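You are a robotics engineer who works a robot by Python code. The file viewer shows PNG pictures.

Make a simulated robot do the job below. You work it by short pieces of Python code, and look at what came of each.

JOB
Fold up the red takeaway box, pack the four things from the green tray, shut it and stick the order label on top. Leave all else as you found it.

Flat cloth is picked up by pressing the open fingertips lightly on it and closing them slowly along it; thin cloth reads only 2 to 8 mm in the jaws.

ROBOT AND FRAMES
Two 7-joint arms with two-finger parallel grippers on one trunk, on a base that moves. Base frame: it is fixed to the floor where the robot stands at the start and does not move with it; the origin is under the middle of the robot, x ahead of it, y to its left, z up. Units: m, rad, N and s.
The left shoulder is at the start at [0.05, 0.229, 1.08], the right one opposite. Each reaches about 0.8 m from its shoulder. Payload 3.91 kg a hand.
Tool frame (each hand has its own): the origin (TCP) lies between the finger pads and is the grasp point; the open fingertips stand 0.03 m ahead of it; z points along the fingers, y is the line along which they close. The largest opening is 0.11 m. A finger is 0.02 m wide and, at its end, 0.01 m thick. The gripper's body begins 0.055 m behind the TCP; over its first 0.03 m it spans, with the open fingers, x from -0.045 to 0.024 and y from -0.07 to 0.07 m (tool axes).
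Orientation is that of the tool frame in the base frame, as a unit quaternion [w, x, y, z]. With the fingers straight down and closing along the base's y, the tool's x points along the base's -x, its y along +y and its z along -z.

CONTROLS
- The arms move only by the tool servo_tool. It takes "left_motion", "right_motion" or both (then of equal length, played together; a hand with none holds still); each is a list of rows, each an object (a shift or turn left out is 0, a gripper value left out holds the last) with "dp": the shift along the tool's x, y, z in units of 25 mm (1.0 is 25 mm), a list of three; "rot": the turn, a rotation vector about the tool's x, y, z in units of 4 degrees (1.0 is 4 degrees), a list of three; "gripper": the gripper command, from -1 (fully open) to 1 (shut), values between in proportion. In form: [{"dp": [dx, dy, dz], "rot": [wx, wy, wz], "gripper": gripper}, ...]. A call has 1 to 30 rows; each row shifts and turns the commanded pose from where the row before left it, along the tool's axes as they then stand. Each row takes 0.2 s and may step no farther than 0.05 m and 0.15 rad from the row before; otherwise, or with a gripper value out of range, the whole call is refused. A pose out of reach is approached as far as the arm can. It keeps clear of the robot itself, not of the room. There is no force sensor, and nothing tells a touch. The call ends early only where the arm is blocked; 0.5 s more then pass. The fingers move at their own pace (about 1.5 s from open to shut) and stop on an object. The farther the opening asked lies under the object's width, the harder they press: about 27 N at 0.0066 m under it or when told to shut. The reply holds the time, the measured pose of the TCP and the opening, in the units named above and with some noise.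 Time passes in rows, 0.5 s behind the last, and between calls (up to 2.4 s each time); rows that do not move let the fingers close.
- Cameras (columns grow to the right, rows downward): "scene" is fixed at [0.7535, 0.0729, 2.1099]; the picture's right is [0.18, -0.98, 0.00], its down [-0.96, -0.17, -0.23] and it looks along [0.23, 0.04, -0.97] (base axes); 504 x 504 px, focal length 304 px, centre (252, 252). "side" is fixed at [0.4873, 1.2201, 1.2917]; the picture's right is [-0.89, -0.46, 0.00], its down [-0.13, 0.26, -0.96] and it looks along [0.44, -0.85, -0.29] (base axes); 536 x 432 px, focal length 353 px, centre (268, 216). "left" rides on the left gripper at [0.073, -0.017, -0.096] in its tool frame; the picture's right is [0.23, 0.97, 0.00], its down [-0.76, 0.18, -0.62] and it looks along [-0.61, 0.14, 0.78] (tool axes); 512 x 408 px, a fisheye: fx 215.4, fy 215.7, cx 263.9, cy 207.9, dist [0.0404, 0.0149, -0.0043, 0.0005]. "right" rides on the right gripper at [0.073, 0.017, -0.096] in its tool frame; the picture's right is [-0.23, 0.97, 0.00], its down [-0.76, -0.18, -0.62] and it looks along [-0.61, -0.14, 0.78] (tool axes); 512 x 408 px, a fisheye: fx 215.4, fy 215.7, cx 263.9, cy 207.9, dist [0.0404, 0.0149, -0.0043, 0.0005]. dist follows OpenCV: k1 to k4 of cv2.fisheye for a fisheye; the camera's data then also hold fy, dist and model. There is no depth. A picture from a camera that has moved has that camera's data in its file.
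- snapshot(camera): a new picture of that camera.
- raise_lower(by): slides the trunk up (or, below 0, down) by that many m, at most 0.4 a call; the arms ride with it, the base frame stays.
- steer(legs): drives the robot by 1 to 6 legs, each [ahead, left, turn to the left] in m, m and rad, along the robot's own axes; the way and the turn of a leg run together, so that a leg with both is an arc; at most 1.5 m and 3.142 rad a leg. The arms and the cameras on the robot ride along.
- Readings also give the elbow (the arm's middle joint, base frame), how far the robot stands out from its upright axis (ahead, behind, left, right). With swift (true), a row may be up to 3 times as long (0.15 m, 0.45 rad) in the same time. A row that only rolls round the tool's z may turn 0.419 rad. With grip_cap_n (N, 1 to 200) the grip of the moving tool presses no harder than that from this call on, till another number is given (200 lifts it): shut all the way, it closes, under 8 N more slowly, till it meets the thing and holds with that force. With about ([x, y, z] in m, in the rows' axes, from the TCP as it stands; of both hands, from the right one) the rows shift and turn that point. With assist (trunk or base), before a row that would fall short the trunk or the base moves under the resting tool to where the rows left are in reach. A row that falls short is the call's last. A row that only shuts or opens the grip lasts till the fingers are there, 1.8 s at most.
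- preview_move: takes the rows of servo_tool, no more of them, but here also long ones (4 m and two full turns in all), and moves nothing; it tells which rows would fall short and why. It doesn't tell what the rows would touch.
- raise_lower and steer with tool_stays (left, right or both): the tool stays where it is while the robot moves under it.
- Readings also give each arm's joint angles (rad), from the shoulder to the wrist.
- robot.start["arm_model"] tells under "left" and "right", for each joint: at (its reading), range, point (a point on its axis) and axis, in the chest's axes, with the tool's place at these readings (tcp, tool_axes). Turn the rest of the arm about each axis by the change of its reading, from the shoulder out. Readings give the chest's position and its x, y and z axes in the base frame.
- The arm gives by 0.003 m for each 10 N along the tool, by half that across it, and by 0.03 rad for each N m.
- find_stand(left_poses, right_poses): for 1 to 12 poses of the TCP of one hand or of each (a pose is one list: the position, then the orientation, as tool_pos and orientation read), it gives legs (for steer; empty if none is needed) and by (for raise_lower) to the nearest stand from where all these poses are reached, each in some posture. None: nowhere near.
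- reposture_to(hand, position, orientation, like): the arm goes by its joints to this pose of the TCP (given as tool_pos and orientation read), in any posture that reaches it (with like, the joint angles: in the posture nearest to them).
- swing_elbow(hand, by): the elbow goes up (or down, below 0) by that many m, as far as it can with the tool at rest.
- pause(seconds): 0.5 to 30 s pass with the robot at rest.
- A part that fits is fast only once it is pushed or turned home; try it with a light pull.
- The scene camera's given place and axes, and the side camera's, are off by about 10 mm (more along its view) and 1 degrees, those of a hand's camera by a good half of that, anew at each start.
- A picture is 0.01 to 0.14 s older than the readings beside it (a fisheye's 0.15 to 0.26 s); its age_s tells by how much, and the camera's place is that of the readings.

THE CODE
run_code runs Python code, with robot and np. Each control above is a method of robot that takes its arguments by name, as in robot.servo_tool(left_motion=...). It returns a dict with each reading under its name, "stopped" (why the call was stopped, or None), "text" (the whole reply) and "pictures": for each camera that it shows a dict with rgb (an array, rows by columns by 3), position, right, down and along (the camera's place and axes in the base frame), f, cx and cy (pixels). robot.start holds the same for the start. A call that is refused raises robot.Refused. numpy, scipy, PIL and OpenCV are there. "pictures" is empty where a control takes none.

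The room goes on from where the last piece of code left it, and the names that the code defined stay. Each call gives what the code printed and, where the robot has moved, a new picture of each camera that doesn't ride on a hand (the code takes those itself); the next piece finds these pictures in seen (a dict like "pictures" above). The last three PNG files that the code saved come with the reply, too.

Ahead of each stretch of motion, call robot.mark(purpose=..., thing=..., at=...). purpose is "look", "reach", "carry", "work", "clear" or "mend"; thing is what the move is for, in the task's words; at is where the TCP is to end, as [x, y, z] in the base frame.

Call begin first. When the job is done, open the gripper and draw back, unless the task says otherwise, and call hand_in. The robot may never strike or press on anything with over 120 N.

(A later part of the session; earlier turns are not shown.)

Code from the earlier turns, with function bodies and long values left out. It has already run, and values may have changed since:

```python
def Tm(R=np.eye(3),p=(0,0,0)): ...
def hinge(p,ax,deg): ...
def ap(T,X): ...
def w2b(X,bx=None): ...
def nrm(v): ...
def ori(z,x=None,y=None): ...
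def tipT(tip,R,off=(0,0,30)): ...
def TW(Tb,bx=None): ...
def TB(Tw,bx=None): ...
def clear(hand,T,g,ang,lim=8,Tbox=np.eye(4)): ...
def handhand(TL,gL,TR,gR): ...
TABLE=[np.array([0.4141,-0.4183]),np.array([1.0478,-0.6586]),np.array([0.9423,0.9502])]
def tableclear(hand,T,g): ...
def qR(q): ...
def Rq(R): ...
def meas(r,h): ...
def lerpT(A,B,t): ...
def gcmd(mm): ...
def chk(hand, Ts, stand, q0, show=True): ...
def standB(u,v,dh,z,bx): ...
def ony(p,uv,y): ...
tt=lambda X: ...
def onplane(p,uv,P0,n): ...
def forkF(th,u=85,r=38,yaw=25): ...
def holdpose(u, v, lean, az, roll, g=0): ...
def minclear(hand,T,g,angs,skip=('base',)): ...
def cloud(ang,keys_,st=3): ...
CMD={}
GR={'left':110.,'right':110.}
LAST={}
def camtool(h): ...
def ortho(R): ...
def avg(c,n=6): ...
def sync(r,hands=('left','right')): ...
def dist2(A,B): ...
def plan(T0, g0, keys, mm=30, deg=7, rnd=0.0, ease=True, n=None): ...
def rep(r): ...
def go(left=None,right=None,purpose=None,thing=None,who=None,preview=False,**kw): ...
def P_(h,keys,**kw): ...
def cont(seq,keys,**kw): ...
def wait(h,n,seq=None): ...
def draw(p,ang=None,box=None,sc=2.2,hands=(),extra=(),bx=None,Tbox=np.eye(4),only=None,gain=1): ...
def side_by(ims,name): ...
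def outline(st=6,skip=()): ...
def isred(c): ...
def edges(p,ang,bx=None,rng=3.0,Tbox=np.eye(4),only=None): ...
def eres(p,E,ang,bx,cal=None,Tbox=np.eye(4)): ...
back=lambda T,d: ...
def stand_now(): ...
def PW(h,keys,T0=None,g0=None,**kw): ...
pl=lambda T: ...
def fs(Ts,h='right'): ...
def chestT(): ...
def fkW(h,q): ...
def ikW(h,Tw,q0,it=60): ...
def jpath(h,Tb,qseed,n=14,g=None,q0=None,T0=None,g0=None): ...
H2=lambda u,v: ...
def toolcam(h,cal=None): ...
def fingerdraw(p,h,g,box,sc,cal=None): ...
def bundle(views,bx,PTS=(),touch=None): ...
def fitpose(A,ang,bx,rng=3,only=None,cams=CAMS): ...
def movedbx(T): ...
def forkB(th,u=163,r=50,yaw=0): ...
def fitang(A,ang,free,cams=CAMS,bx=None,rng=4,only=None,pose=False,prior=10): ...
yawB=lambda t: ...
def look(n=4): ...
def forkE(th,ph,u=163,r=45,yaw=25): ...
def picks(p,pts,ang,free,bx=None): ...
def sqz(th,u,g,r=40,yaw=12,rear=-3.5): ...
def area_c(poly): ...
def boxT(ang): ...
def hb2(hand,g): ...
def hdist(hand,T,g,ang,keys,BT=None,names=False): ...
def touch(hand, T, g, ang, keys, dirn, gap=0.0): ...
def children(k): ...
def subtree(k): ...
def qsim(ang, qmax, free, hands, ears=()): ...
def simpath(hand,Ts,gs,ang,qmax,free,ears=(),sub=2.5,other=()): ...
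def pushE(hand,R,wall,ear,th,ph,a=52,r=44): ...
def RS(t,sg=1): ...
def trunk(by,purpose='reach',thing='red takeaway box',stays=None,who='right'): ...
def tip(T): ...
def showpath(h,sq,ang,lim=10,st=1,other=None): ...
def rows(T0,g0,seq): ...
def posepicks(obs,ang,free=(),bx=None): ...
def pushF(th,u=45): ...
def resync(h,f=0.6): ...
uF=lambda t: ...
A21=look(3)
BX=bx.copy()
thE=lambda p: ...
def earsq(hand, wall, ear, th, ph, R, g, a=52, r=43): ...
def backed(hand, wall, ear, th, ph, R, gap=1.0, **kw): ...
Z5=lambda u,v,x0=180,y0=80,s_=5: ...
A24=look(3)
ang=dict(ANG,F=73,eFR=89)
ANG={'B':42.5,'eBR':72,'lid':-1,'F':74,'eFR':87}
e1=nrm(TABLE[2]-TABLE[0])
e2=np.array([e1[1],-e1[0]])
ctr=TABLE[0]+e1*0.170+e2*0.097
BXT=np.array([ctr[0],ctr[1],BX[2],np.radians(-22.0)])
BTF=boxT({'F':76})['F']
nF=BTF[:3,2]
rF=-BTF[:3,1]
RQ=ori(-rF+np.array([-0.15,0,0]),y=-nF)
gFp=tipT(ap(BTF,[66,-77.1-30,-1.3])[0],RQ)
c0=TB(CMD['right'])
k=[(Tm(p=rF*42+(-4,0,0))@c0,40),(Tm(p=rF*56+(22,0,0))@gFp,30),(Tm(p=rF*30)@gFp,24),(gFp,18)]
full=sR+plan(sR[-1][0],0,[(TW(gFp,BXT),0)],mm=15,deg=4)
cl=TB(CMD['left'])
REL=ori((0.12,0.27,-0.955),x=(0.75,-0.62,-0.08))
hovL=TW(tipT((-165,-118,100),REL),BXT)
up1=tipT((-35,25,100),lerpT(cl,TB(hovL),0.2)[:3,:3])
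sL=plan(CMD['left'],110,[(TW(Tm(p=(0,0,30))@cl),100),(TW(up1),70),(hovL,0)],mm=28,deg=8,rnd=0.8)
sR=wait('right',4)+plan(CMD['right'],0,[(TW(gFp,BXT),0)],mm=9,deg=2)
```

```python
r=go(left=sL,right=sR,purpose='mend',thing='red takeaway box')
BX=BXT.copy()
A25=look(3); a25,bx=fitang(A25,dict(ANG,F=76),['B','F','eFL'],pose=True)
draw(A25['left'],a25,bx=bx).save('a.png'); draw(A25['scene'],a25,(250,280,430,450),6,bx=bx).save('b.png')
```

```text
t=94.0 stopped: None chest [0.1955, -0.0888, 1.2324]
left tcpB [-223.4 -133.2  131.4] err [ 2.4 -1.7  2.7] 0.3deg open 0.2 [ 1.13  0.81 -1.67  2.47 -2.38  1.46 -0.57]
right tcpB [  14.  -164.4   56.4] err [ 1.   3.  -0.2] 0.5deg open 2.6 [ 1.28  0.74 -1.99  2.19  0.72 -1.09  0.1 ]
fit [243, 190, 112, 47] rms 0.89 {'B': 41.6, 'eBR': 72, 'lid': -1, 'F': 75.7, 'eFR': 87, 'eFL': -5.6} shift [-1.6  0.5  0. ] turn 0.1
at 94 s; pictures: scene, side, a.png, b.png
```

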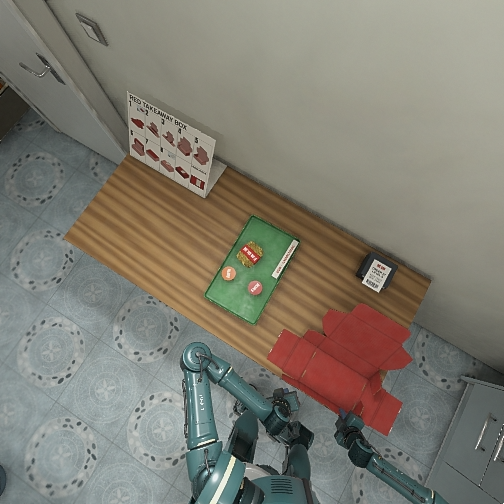

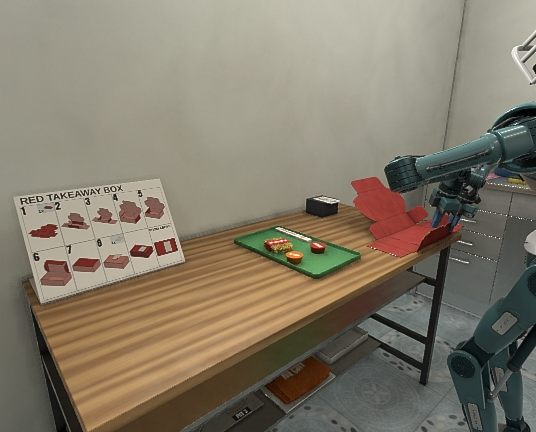

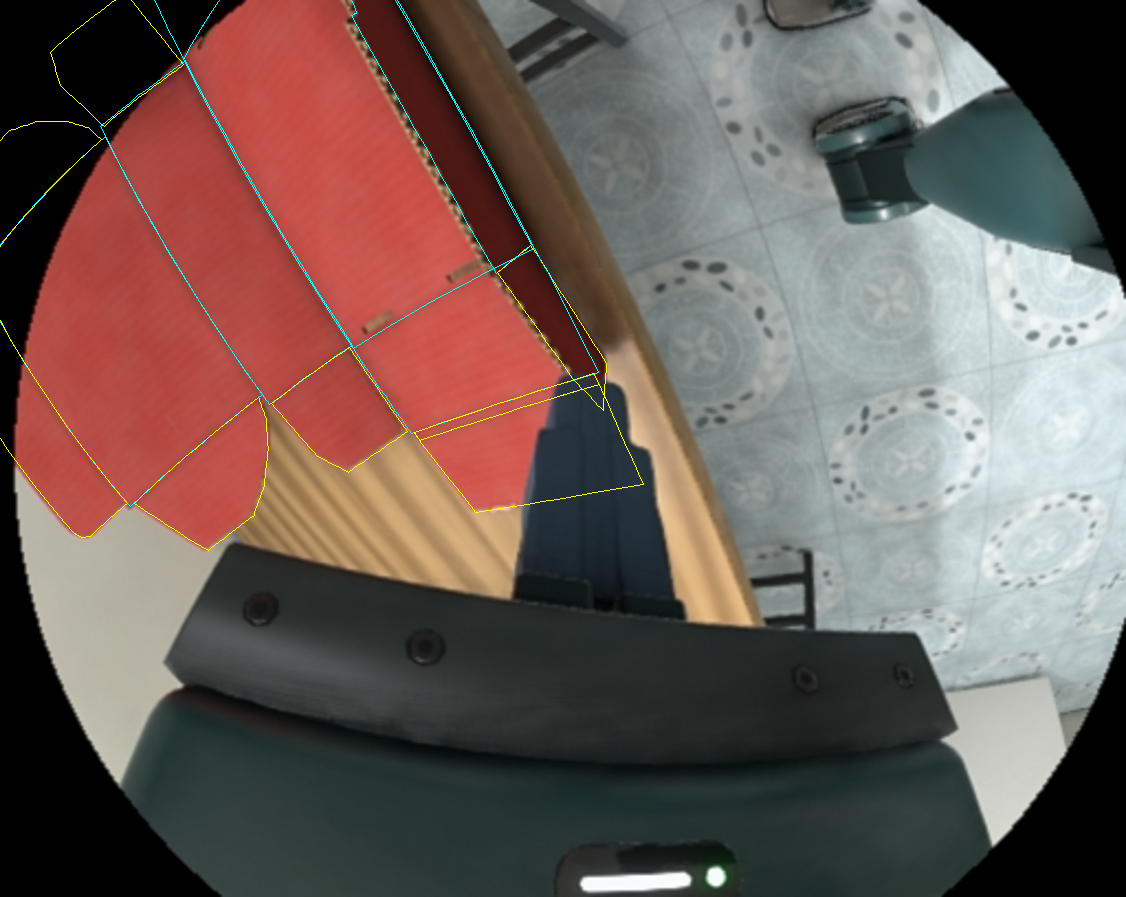

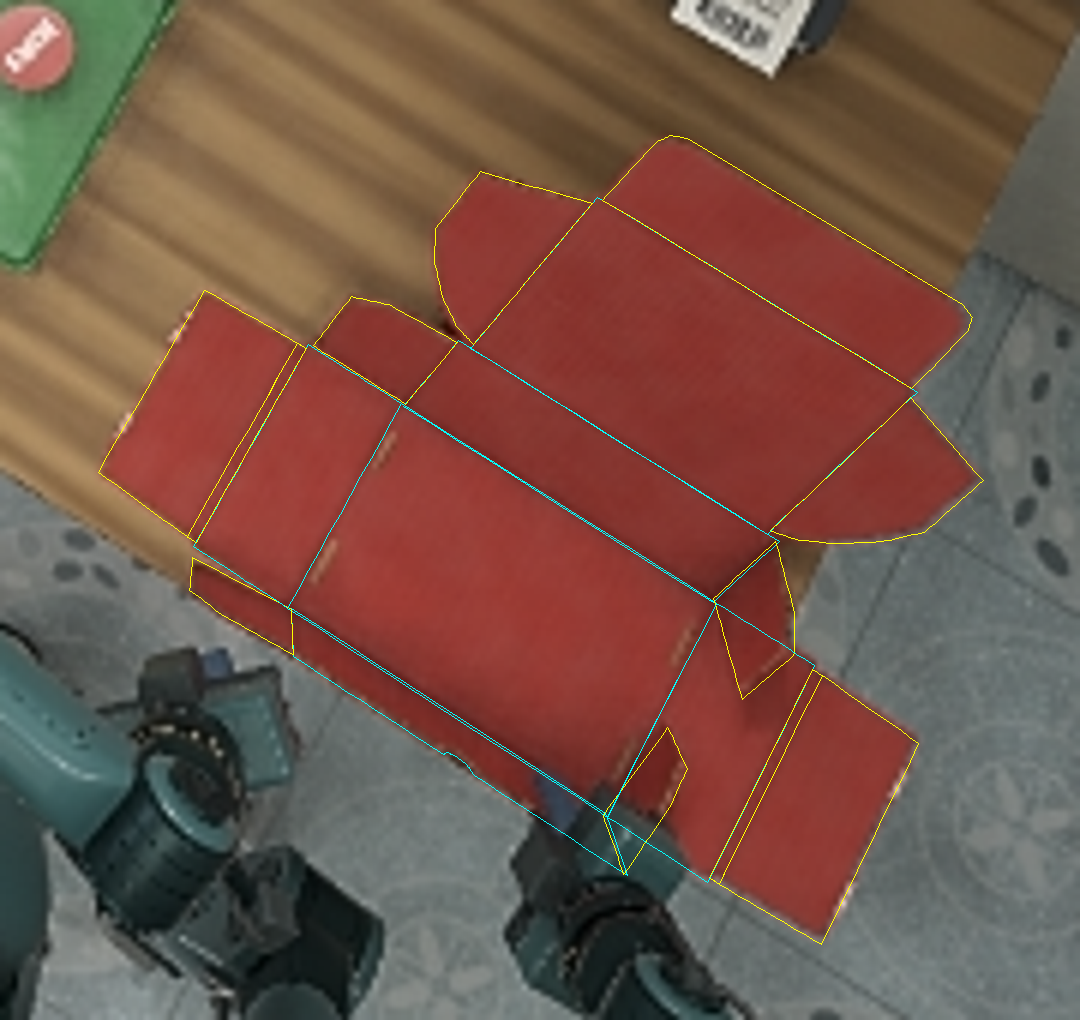

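```python
BX=bx.copy(); resync('left',0.7); resync('right',0.5); ANG.update(F=76,B=41.6,eFL=-5,eBR=75)
RQL=ori(-rF+np.array([0.15,0,0]),y=-nF)
c0=TB(CMD['left']); K=[]
R0=lerpT(c0,Tm(RQL),0.3)[:3,:3]
T=pushE('left',R0,'F','eFL',76,-14); K+=[(Tm(p=(0,-3,38))@T,0,-5),(T,0,-5)]
for ph,f,g in ((8,.45,0),(22,.6,8),(38,.8,24),(55,1,42)):
    R=lerpT(c0,Tm(RQL),f)[:3,:3]
    K.append((pushE('left',R,'F','eFL',76,ph) if g<1 else earsq('left','F','eFL',76,ph,R,g),g,ph))
for ph,gap in ((72,11),(88,8),(104,4),(118,2),(130,1.5),(141,1.5)):
    T,g=backed('left','F','eFL',76,ph,RQL,gap=gap); K.append((T,g,ph))
TRn=TB(CMD['right'])
for T,g,ph in K: print(ph,np.round(tip(T)),round(g),clear('left',T,g,dict(ANG,eFL=ph),lim=15),handhand(T,g,TRn,2.6),tableclear('left',T,g))
Tl,gl,_=K[-1]; nl=ap(np.linalg.inv(BTF)@Tl,[0,0,20.])[0][2]; print(nl,gl)
fin=Tm(p=nF*(-0.5-nl)-rF*10)@Tl
sL=P_('left',[(T,g,1.8 if i<2 else 1) for i,(T,g,ph) in enumerate(K)]+[(fin,0,0.55)],mm=10,deg=7.5,rnd=0.3)
print(len(sL),np.round(tip(fin)))
r=go(left=sL,preview=True)
```

```text
-5 [-165. -118.   73.] 0 {} 136 74.5
-5 [-165. -115.   35.] 0 {'eFL': 'F-:8'} 129 37.6
8 [-172.  -93.   40.] 0 {'eFL': 'f-:3'} 132 38.4
22 [-172.  -83.   41.] 8 {'eFL': 'f-:3'} 133 38.1
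38 [-168.  -81.   42.] 24 {'eFL': 'f-:3'} 132 36.5
55 [-158.  -78.   43.] 42 {'eFL': 'f-:3'} 126 36.2
72 [-146.  -74.   44.] 53 {'eFL': 'f-:3'} 114 36.2
88 [-131.  -69.   45.] 56 {'F': 'f+:11', 'eFL': 'f-:3'} 100 36.4
104 [-117.  -67.   46.] 54 {'F': 'f+:7', 'eFL': 'f-:2'} 86 36.9
118 [-104.  -67.   46.] 50 {'F': 'f+:5', 'eFL': 'f-:3'} 74 37.3
130 [-94. -68.  45.] 45 {'F': 'F+:4', 'eFL': 'f-:3'} 63 37.4
141 [-85. -71.  44.] 39 {'F': 'F+:4', 'eFL': 'f-:2'} 54 37.4
15.341067297844738 38.88213459568946
23 [-85. -84.  31.]
23 rows; every row is in reach
at 94 s; pictures: scene, side
```

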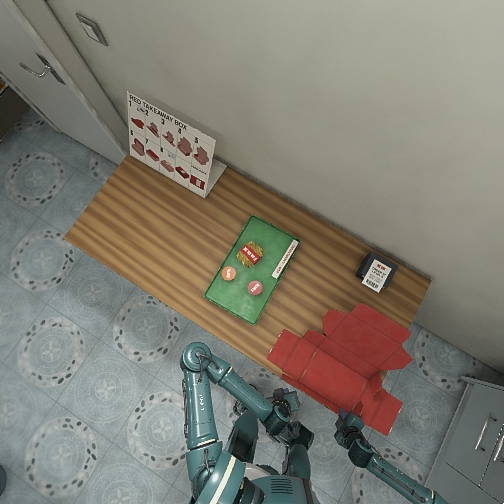

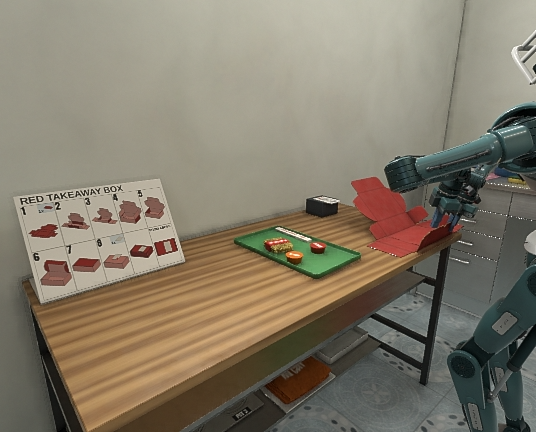

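```python
r=go(left=wait('left',2,sL),purpose='work',thing='red takeaway box',grip_cap_n=22)
A26=look(2); ang=dict(ANG,eFL=177); draw(A26['left'],ang).save('a.png')
```

```text
t=99.3 stopped: None chest [0.1953, -0.0888, 1.2325]
left tcpB [-90.  -89.3  61.2] err [-0.9  2.2  1.5] 0.9deg open 7.7 [ 0.89  0.54 -1.56  2.1  -2.5   1.42  0.02]
right tcpB [ 72.  -89.6  56.4] err [ 0.   1.  -0.1] 0.3deg open 2.6 [ 1.27  0.74 -1.99  2.19  0.72 -1.09  0.11]
at 99 s; pictures: scene, side, a.png
```

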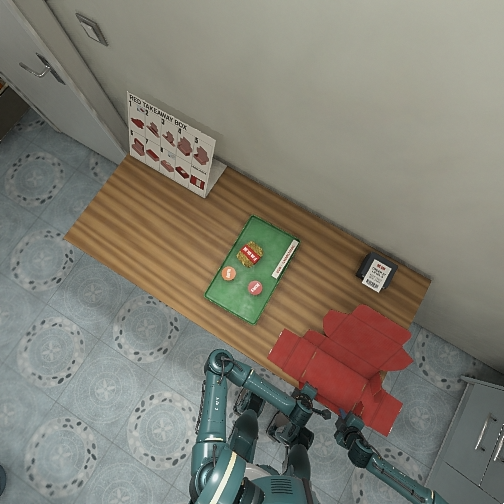

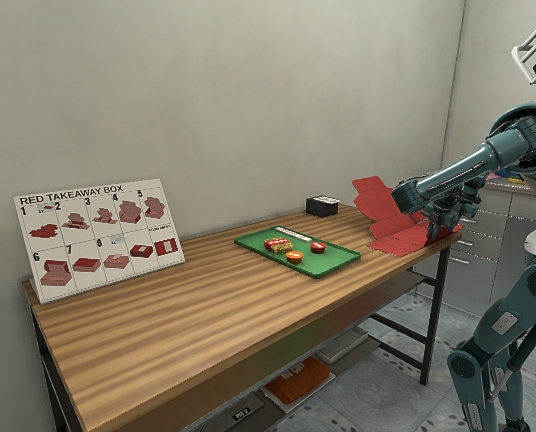

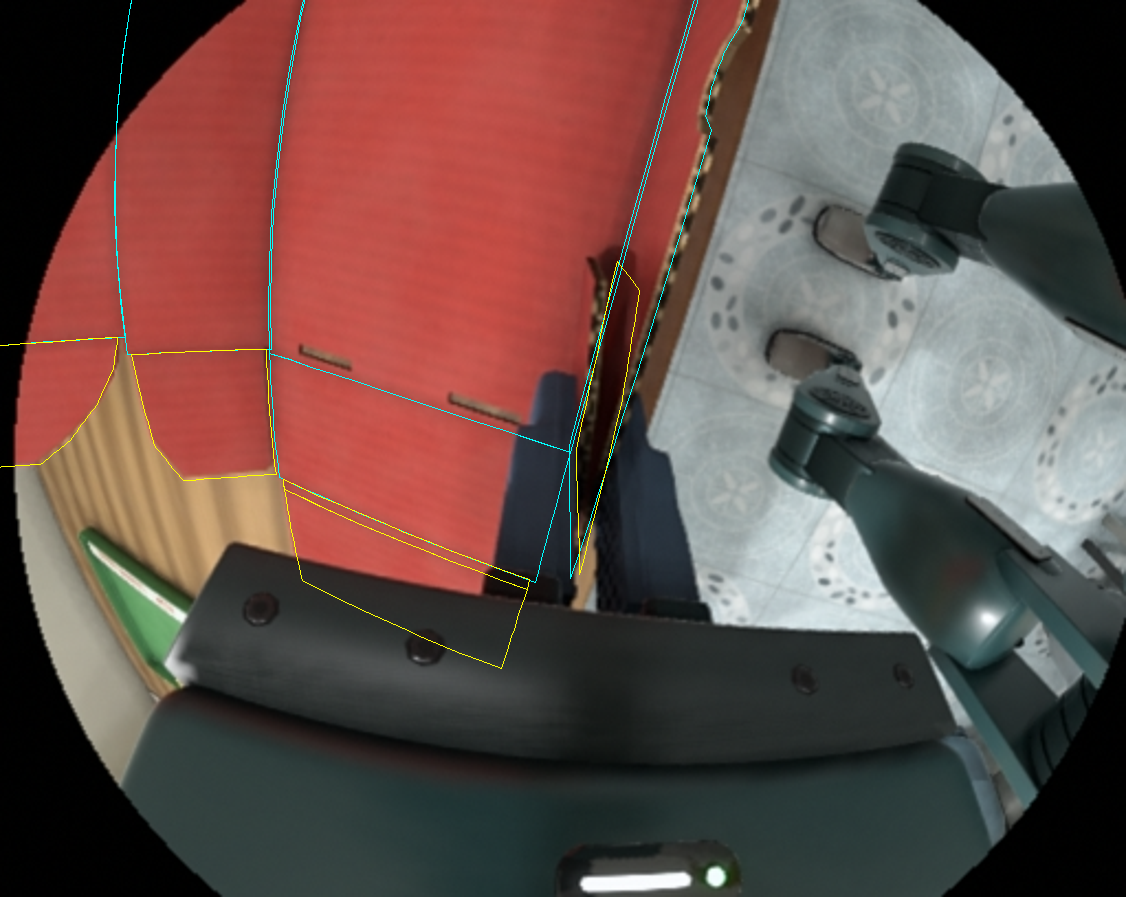

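```python
ANG.update(eFL=172)
def sqz(th,u,g,r=40,yaw=12,rear=-3.5,sg=1):
    R=ori((-sg*np.cos(np.radians(yaw)),-np.sin(np.radians(yaw)),0),x=(0,1,0))
    return hinge((0,77.1,-1.3),(1,0,0),th)@tipT((sg*u,77.1+r,rear+g/2),R)
SQ=[(42,160,56,46,16,-12,75),(44,128,54,44,14,-10,82),(50,108,50,42,13,-5,108),(60,88,44,40,12,-3.5,130),(70,87,20,40,12,-3,158),(80,87,8,40,12,-2.7,172),(90,87,8,40,12,-2.7,172)]
for th,u,g,r_,yw,rr,ph in SQ:
    T=sqz(th,u,g,r_,yw,rr); print(th,u,clear('right',T,g,dict(ANG,B=th,eBR=ph),lim=12),tableclear('right',T,g))
S3=list(stand_now()); S3[3]=1.065
_=chk('right',[TW(sqz(th,u,g,r_,yw,rr)) for th,u,g,r_,yw,rr,ph in SQ],S3,[1.11,0.77,-1.46,1.08,-0.28,1.25,-1.31])
_=chk('left',[CMD['left']],S3,LAST['r']['left_joint angles'])
preS=sqz(42,172,56,46,16,-12)
hi=Tm(p=(0,0,167))@preS
c0=TB(CMD['right'])
m1=tipT((150,-30,150),lerpT(c0,hi,0.4)[:3,:3])
sR=P_('right',[(c0,16,0.6),(Tm(p=rF*60)@c0,22),(m1,40),(hi,56)],mm=32,deg=8,rnd=0.6)
showpath('right',sR,ANG,st=2,other=(TB(CMD['left']),8))
for dz in (167,120,80,40,0): print(clear('right',Tm(p=(0,0,dz))@preS,56,ANG,lim=15))
r=go(right=sR,preview=True)
```

```text
42 160 {} 9.2
44 128 {'eBR': 'f-:1'} 10.6
50 108 {'B': 'f+:5', 'eBR': 'f+:3'} 16.1
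60 88 {'B': 'f+:3', 'eBR': 'F+:1', 'dR': 'cam:9'} 8.6
70 87 {'B': 'F+:3', 'eBR': 'F+:0', 'dR': 'cam:8'} 13.1
80 87 {'B': 'f+:3', 'eBR': 'F+:0', 'dR': 'cam:8'} 23.0
90 87 {'B': 'f+:3', 'eBR': 'F+:0', 'dR': 'cam:8'} 24.4
[ 1.2   0.69 -1.46  0.75 -0.33  1.67 -1.04] err 0.000 0.00 marg 0.33 j6 elb [ 0.29 -0.41 -0.09] wr [ 0.57 -0.41 -0.18]
[ 1.14  0.72 -1.38  0.92 -0.36  1.53 -1.02] err 0.000 0.00 marg 0.48 j6 elb [ 0.28 -0.42 -0.1 ] wr [ 0.56 -0.38 -0.18]
[ 1.1   0.77 -1.32  1.07 -0.4   1.41 -1.08] err 0.000 0.00 marg 0.60 j6 elb [ 0.26 -0.43 -0.1 ] wr [ 0.55 -0.37 -0.18]
[ 1.03  0.8  -1.26  1.21 -0.45  1.28 -1.2 ] err 0.000 0.00 marg 0.73 j6 elb [ 0.25 -0.44 -0.11] wr [ 0.53 -0.35 -0.18]
[ 0.99  0.8  -1.2   1.23 -0.5   1.25 -1.34] err 0.000 0.00 marg 0.76 j6 elb [ 0.25 -0.44 -0.12] wr [ 0.53 -0.35 -0.18]
[ 0.95  0.82 -1.13  1.28 -0.55  1.2  -1.48] err 0.000 0.00 marg 0.81 j6 elb [ 0.24 -0.44 -0.12] wr [ 0.52 -0.35 -0.18]
[ 0.88  0.85 -1.06  1.37 -0.59  1.15 -1.62] err 0.000 0.00 marg 0.86 j6 elb [ 0.22 -0.45 -0.13] wr [ 0.5  -0.35 -0.18]
[ 1.54  0.53 -1.63  2.31 -1.91  1.45  0.23] err 0.000 0.00 marg 0.20 j4 elb [ 0.33  0.37 -0.01] wr [ 0.28  0.07 -0.02]
[ 68. -83.  28.] 4 {'F': 'F-:2'} tab 24.8 53
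[ 68. -88.  46.] 18 {'F': 'f-:9'} tab 42.5 50
[ 76. -91.  92.] 24 {} tab 86.2 64
[ 99. -70. 109.] 29 {} tab 97.6 100
[122. -52. 127.] 34 {} tab 110.7 125
[144. -34. 146.] 39 {} tab 124.4 148
[152. -10. 159.] 42 {} tab 134.6 162
[154.  16. 171.] 45 {} tab 142.3 177
[158.  40. 182.] 48 {} tab 150.5 194
[162.  63. 193.] 51 {} tab 159.7 213
[168.  86. 204.] 54 {} tab 169.7 234
[172. 100. 209.] 56 {} tab 176.2 248
{}
{}
{}
{}
{}
23 rows; right hand would fall short: row 18, 19, 20, 21, 22, 23 (row 18: joint 7 at its end (1 is at the shoulder); short by 0.016 m and 0.14 rad; another posture of the arm reaches the last pose; with assist the robot looks for a place from which the rows are in reach)
at 99 s; pictures: scene, side
```

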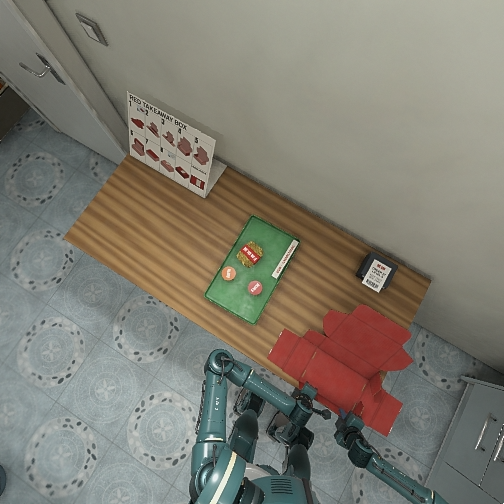

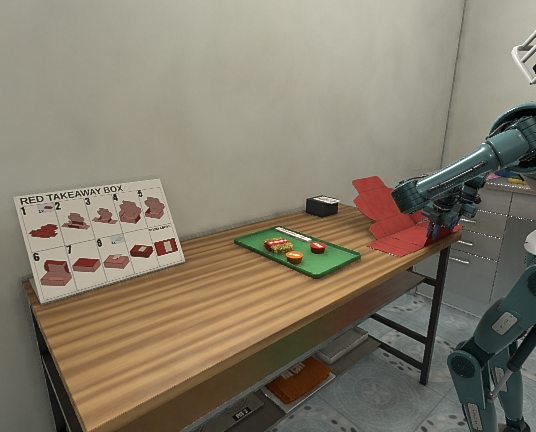

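```python
lift=Tm(p=rF*75+(12,0,0))@c0
qa,_,_,_=ikW('right',TW(lift),LAST['r']['right_joint angles']); print(qa)
keys,qq=jpath('right',hi,[1.2,0.69,-1.46,0.75,-0.33,1.67,-1.04],g=56,q0=qa,T0=TW(lift),g0=24); print(qq)
sR=plan(CMD['right'],0,[(TW(c0),16,0.6),(TW(lift),24)]+keys,mm=32,deg=8,rnd=0.6)
showpath('right',sR,ANG,st=1,other=(TB(CMD['left']),8))
r=go(right=sR,preview=True)
```

```text
[ 1.1301  0.8895 -1.6299  2.401   0.8431 -1.3511 -0.036 ]
[ 1.1833  0.6837 -1.4153  0.7012 -0.3645  1.7186 -1.0383]
[ 68. -83.  28.] 4 {'F': 'F-:2'} tab 24.8 53
[ 68. -84.  29.] 12 {'F': 'F-:6'} tab 25.1 53
[ 71. -88.  47.] 18 {'F': 'f-:9'} tab 43.5 53
[ 76. -96.  78.] 21 {} tab 75.0 59
[ 75. -91.  99.] 24 {} tab 94.2 63
[ 62. -62. 104.] 26 {} tab 95.2 57
[ 48. -31. 107.] 27 {} tab 96.5 50
[ 37.   1. 115.] 28 {} tab 101.3 53
[ 28.  33. 124.] 29 {} tab 107.9 57
[ 21.  64. 137.] 31 {} tab 117.9 69
[ 16.  94. 151.] 32 {} tab 129.6 89
[ 14. 120. 167.] 34 {} tab 143.0 112
[ 13. 142. 182.] 35 {} tab 150.3 135
[ 14. 160. 198.] 37 {} tab 156.3 160
[ 18. 173. 211.] 38 {} tab 162.8 181
[ 22. 182. 223.] 40 {} tab 169.9 198
[ 28. 187. 232.] 41 {} tab 173.3 213
[ 36. 189. 238.] 43 {} tab 174.6 227
[ 45. 187. 241.] 45 {} tab 175.0 240
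[ 58. 181. 241.] 46 {} tab 174.5 249
[ 72. 172. 238.] 48 {} tab 173.1 259
[ 91. 160. 232.] 50 {} tab 171.1 253
[114. 143. 225.] 52 {} tab 171.5 246
[140. 124. 217.] 54 {} tab 175.4 243
[161. 108. 212.] 55 {} tab 178.8 246
[172. 100. 209.] 56 {} tab 176.2 248
26 rows; every row is in reach
at 99 s; pictures: scene, side
```

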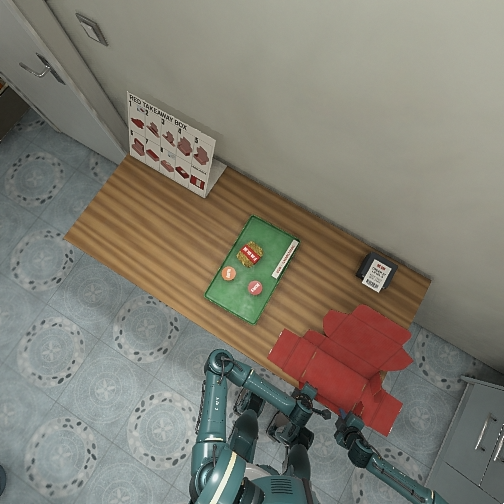

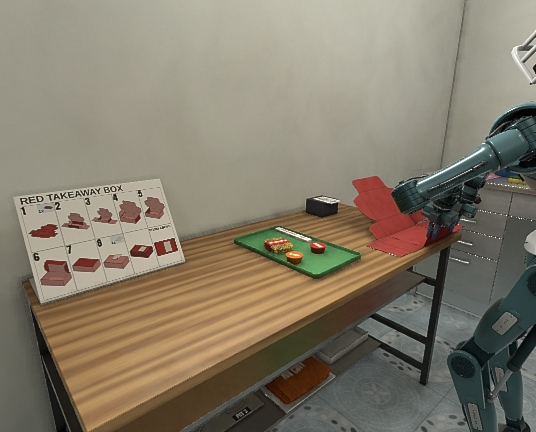

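```python
def straighten(keys,T0,f):
    n=len(keys); p0=T0[:3,3]; p1=keys[-1][0][:3,3]; out=[]
    d=np.cumsum([np.linalg.norm(k[0][:3,3]-(keys[i-1][0][:3,3] if i else p0)) for i,k in enumerate(keys)]); 
    for i,k in enumerate(keys):
        T=k[0].copy(); t=(i+1)/n; T[:3,3]=T[:3,3]*(1-f)+f*(p0+(p1-p0)*t); out.append((T,)+tuple(k[1:]))
    return out
def ok(r): return 'every row is in reach' in r['text']
best=None
for f in (0.8,0.6,0.4,0):
    sR=plan(CMD['right'],0,[(TW(c0),16,0.6),(TW(lift),24)]+straighten(keys,TW(lift),f),mm=32,deg=8,rnd=0.6)
    if ok(go(right=sR,preview=True)): best=f; break
bad=[clear('right',TB(T),g,ANG,lim=12) for T,g in sR[5:]]; print(best,bad,min(handhand(TB(CMD['left']),8,TB(T),g) for T,g in sR))
if best is not None and not any(bad):
    r=go(right=sR,purpose='reach',thing='red takeaway box')
```

```text
25 rows; every row is in reach
0.8 [{}, {}, {}, {}, {}, {}, {}, {}, {}, {}, {}, {}, {}, {}, {}, {}, {}, {}, {}, {}] 53
t=105.4 stopped: None chest [0.1946, -0.0888, 1.2294]
left tcpB [-89.8 -89.1  62. ] err [-0.7  2.4  2.3] 0.9deg open 7.6 [ 0.91  0.54 -1.57  2.11 -2.5   1.41  0.02]
right tcpB [199.1 105.5 214.1] err [-1.7 -0.4 -0.8] 0.5deg open 55.6 [ 0.95  0.58 -0.66  0.72 -0.94  1.84 -0.84]
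at 105 s; pictures: scene, side
```

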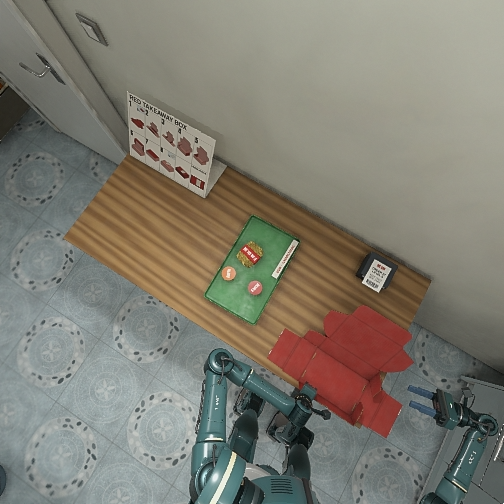

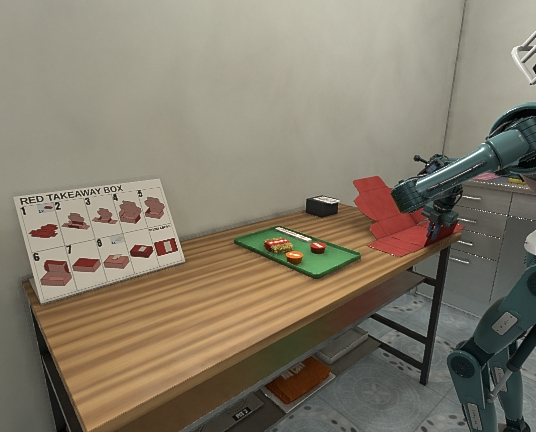

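```python
A27=look(3); a27,bx=fitang(A27,ANG,['B'],pose=True,rng=5)
a27,bx=fitang(A27,a27,['B','F'],pose=True,bx=bx)
draw(A27['right'],a27,bx=bx).save('a.png'); draw(A27['scene'],a27,(250,280,430,450),6,bx=bx).save('b.png')
```

```text
fit [262, 168, 41, 166] rms 1.11 {'B': 43.3, 'eBR': 75, 'lid': -1, 'F': 76, 'eFR': 87, 'eFL': 172} shift [ 0.6 -0.8  0. ] turn -0.9
fit [263, 168, 44, 161] rms 1.10 {'B': 43.2, 'eBR': 75, 'lid': -1, 'F': 76.5, 'eFR': 87, 'eFL': 172} shift [ 0.6 -0.9  0. ] turn -0.9
at 105 s; pictures: a.png, b.png
```

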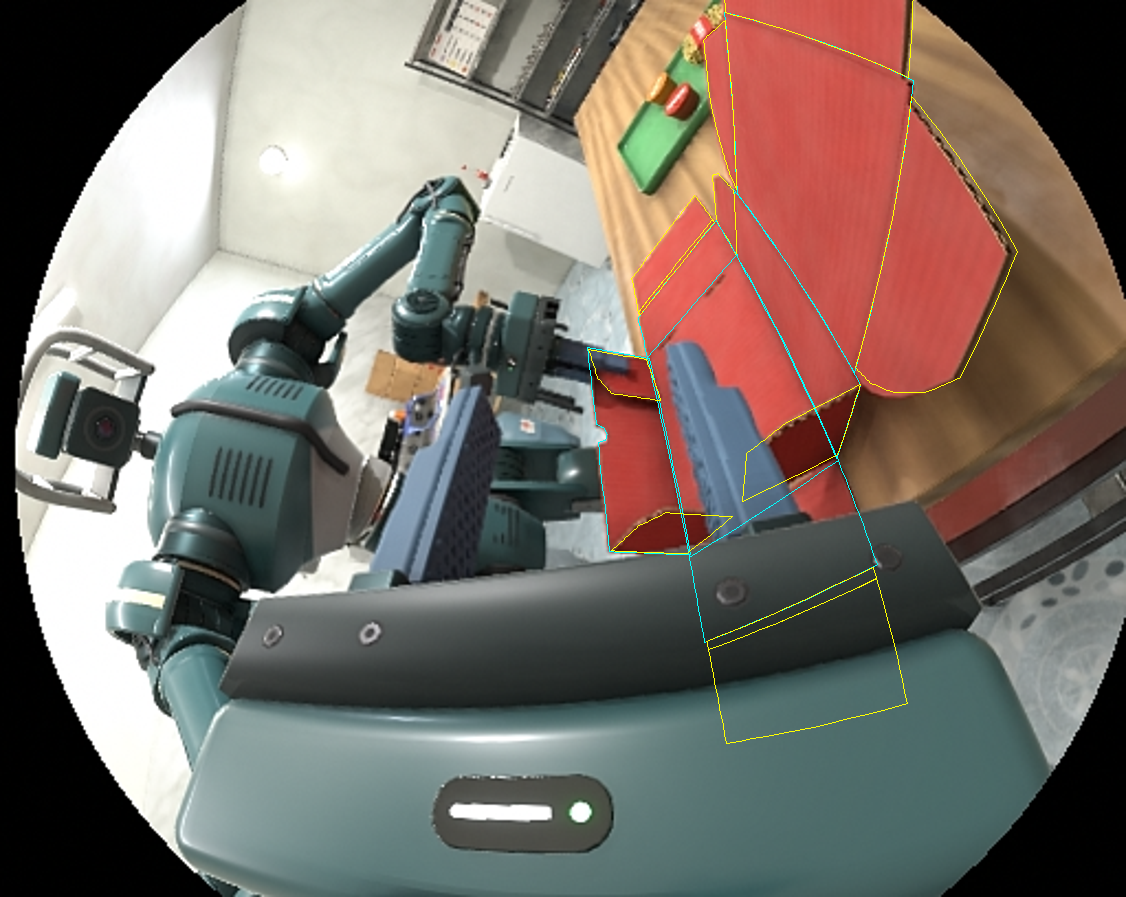

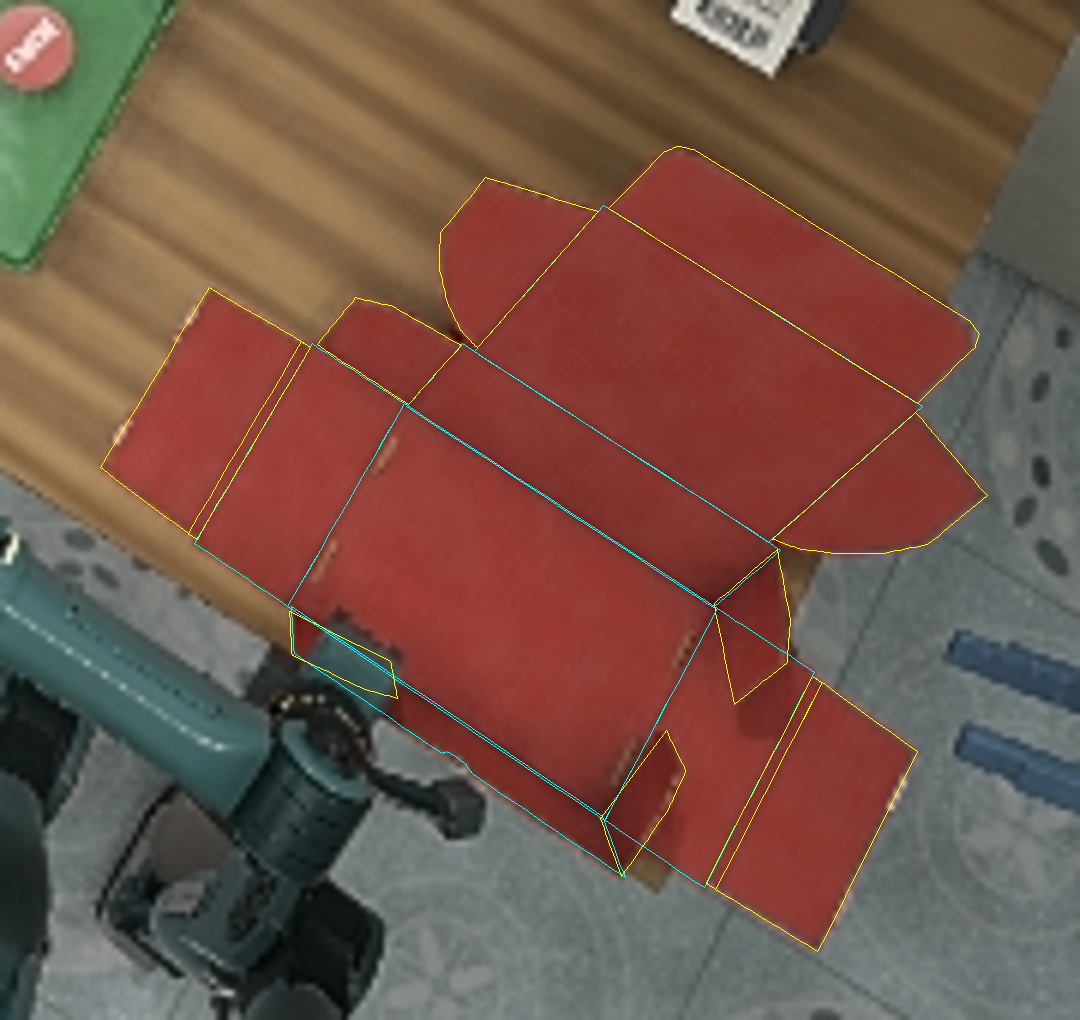

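```python
BX=bx.copy(); ANG.update(B=43,F=76)
r=trunk(-0.16,stays='left')
A28=look(3); a28,bx=fitang(A28,ANG,['B','F'],pose=True)
draw(A28['right'],a28,bx=bx).save('a.png')
```

```text
t=108.5 stopped: None chest [0.1945, -0.0882, 1.0728]
left tcpB [-88.9 -91.6  61.1] err [-0.5  0.3  1.4] 0.6deg open 7.6 [ 1.16  0.5  -1.3   2.31 -2.07  1.74  0.1 ]
right tcpB [198.8 109.6  53.9] err [ 0.3 -0.2 -1. ] 0.5deg open 55.6 [ 0.94  0.57 -0.64  0.71 -0.96  1.85 -0.84]
fit [246, 176, 46, 49] rms 0.90 {'B': 42.6, 'eBR': 75, 'lid': -1, 'F': 77.6, 'eFR': 87, 'eFL': 172} shift [ 1.  -1.8  0. ] turn 0.1
at 108 s; pictures: scene, side, a.png
```

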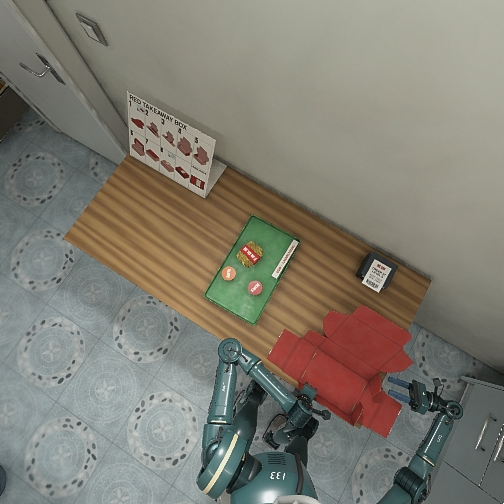

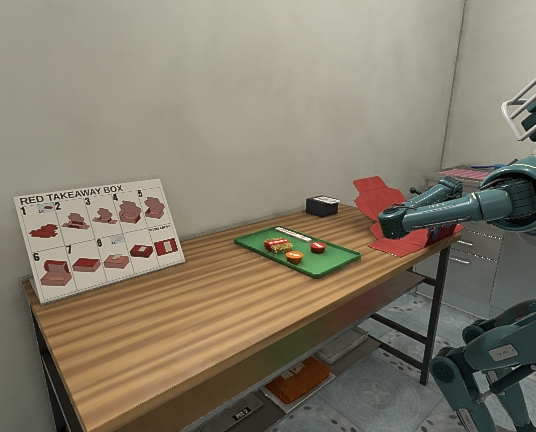

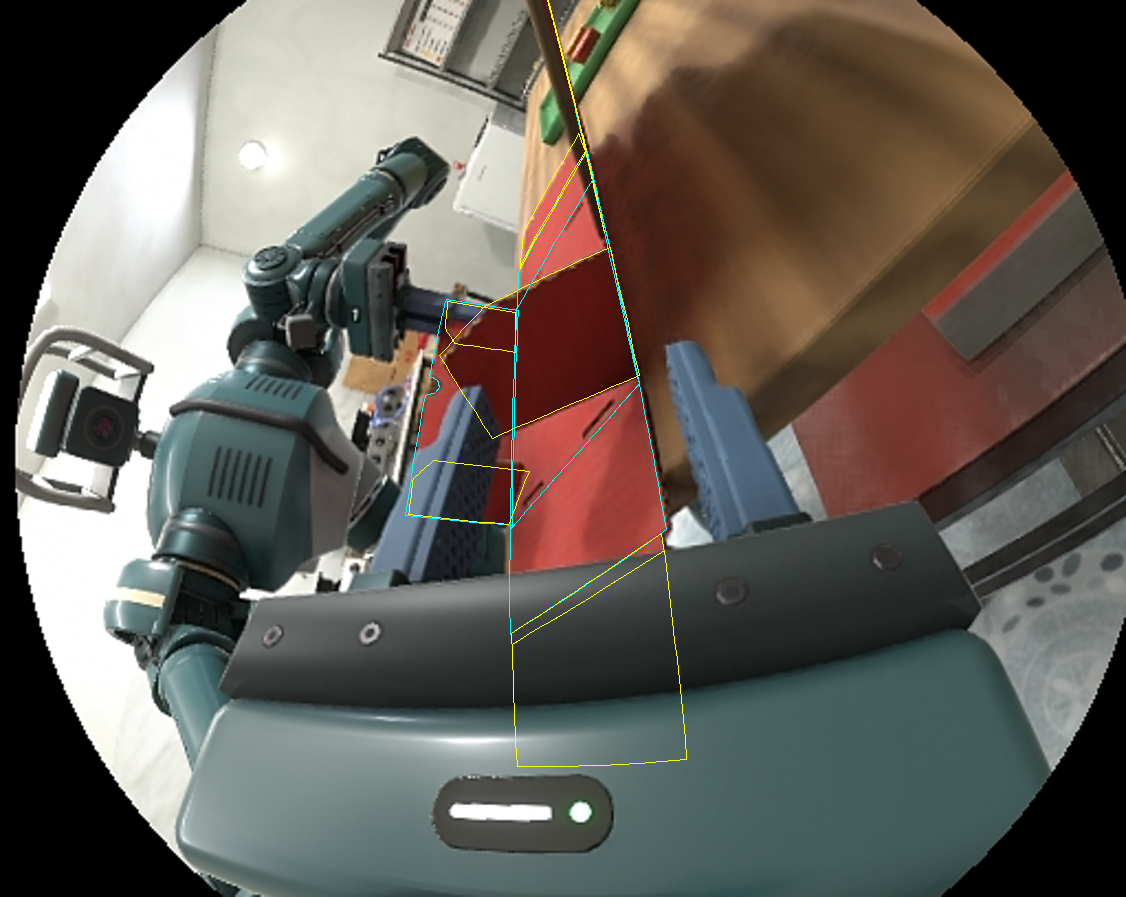

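```python
import inspect
import types
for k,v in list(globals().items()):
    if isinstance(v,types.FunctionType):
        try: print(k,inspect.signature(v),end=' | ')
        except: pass
print()
print('BX',BX,'bx',bx,'ANG',ANG,'GR',GR)
print('SQ',SQ)
A=look(5)
BX=bx
side_by([draw(A['scene'],ANG,(230,230,420,400),4),draw(A['side'],ANG,(180,150,400,320),4)],'a.png')
side_by([draw(A['left'],ANG,None,1.8),draw(A['right'],ANG,None,1.8)],'b.png')
```

```text
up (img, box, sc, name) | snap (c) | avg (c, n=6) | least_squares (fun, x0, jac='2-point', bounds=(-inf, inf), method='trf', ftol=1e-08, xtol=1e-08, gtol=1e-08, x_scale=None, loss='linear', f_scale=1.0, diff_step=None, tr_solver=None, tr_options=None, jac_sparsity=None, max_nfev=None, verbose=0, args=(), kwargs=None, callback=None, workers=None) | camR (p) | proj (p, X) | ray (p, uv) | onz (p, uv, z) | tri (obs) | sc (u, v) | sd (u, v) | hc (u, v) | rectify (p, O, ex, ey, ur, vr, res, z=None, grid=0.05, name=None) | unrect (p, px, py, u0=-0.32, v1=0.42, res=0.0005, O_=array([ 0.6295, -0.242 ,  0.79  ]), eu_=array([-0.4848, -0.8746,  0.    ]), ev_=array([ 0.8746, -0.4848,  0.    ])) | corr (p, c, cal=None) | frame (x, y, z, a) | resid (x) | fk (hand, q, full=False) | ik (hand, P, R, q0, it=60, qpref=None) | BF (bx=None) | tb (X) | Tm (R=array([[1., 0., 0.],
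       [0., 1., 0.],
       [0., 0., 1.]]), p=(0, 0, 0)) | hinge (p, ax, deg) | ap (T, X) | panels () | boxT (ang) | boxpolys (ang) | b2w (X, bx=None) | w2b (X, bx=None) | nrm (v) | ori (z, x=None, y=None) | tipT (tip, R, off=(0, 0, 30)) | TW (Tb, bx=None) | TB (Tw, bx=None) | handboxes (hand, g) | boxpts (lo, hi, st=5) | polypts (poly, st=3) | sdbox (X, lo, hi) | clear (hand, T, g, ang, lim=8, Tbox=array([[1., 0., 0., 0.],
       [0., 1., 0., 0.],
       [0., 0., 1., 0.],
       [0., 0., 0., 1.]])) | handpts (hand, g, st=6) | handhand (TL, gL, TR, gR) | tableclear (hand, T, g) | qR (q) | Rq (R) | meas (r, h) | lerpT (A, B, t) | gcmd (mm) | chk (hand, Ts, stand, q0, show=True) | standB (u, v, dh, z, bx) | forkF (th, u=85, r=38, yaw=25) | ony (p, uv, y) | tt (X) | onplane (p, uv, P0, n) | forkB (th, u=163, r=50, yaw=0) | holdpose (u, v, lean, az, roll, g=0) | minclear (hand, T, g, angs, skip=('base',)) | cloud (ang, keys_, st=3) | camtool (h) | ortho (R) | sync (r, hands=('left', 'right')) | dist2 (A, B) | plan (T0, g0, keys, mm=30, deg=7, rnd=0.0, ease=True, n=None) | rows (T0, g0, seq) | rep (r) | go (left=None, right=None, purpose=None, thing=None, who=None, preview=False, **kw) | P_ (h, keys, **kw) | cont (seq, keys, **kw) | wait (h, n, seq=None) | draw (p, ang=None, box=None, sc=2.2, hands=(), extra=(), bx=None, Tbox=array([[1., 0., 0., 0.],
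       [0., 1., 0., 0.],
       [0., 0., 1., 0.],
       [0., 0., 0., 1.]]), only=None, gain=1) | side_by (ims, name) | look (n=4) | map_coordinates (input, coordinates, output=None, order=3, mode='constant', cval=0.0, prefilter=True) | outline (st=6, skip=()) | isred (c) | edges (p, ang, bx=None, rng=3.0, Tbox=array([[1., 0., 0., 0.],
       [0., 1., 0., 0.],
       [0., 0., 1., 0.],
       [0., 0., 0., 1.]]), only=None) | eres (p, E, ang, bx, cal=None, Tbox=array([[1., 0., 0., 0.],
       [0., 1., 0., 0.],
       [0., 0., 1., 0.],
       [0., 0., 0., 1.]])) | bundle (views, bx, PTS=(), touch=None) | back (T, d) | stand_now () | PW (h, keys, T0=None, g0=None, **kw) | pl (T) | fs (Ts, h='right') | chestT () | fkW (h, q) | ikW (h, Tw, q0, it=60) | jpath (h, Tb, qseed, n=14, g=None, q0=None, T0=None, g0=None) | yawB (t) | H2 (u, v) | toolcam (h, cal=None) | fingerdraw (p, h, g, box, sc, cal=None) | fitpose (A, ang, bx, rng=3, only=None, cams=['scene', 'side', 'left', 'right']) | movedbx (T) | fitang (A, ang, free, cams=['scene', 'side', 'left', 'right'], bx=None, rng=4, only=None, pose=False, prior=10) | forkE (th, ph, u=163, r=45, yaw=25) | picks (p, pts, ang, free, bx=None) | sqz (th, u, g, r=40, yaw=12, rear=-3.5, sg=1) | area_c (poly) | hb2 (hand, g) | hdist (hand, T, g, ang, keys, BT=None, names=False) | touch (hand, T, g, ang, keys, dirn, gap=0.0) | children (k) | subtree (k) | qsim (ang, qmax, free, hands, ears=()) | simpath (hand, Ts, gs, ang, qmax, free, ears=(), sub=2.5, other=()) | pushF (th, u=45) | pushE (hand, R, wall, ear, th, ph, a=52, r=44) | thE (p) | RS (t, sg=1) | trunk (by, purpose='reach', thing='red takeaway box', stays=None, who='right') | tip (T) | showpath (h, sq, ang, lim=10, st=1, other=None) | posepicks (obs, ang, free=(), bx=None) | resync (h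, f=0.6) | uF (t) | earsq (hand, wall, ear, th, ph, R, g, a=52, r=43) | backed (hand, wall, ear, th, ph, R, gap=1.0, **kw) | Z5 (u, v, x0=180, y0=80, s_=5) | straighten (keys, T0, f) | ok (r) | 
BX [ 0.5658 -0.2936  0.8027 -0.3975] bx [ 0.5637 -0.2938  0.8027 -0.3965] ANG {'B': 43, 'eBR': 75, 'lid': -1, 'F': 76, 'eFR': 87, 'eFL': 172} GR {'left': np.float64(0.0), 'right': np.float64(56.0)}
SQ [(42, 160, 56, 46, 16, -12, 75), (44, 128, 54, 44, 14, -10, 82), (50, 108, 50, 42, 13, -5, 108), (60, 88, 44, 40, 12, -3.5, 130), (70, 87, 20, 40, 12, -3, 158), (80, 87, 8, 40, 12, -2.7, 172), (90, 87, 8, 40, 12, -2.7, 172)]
at 108 s; pictures: a.png, b.png
```

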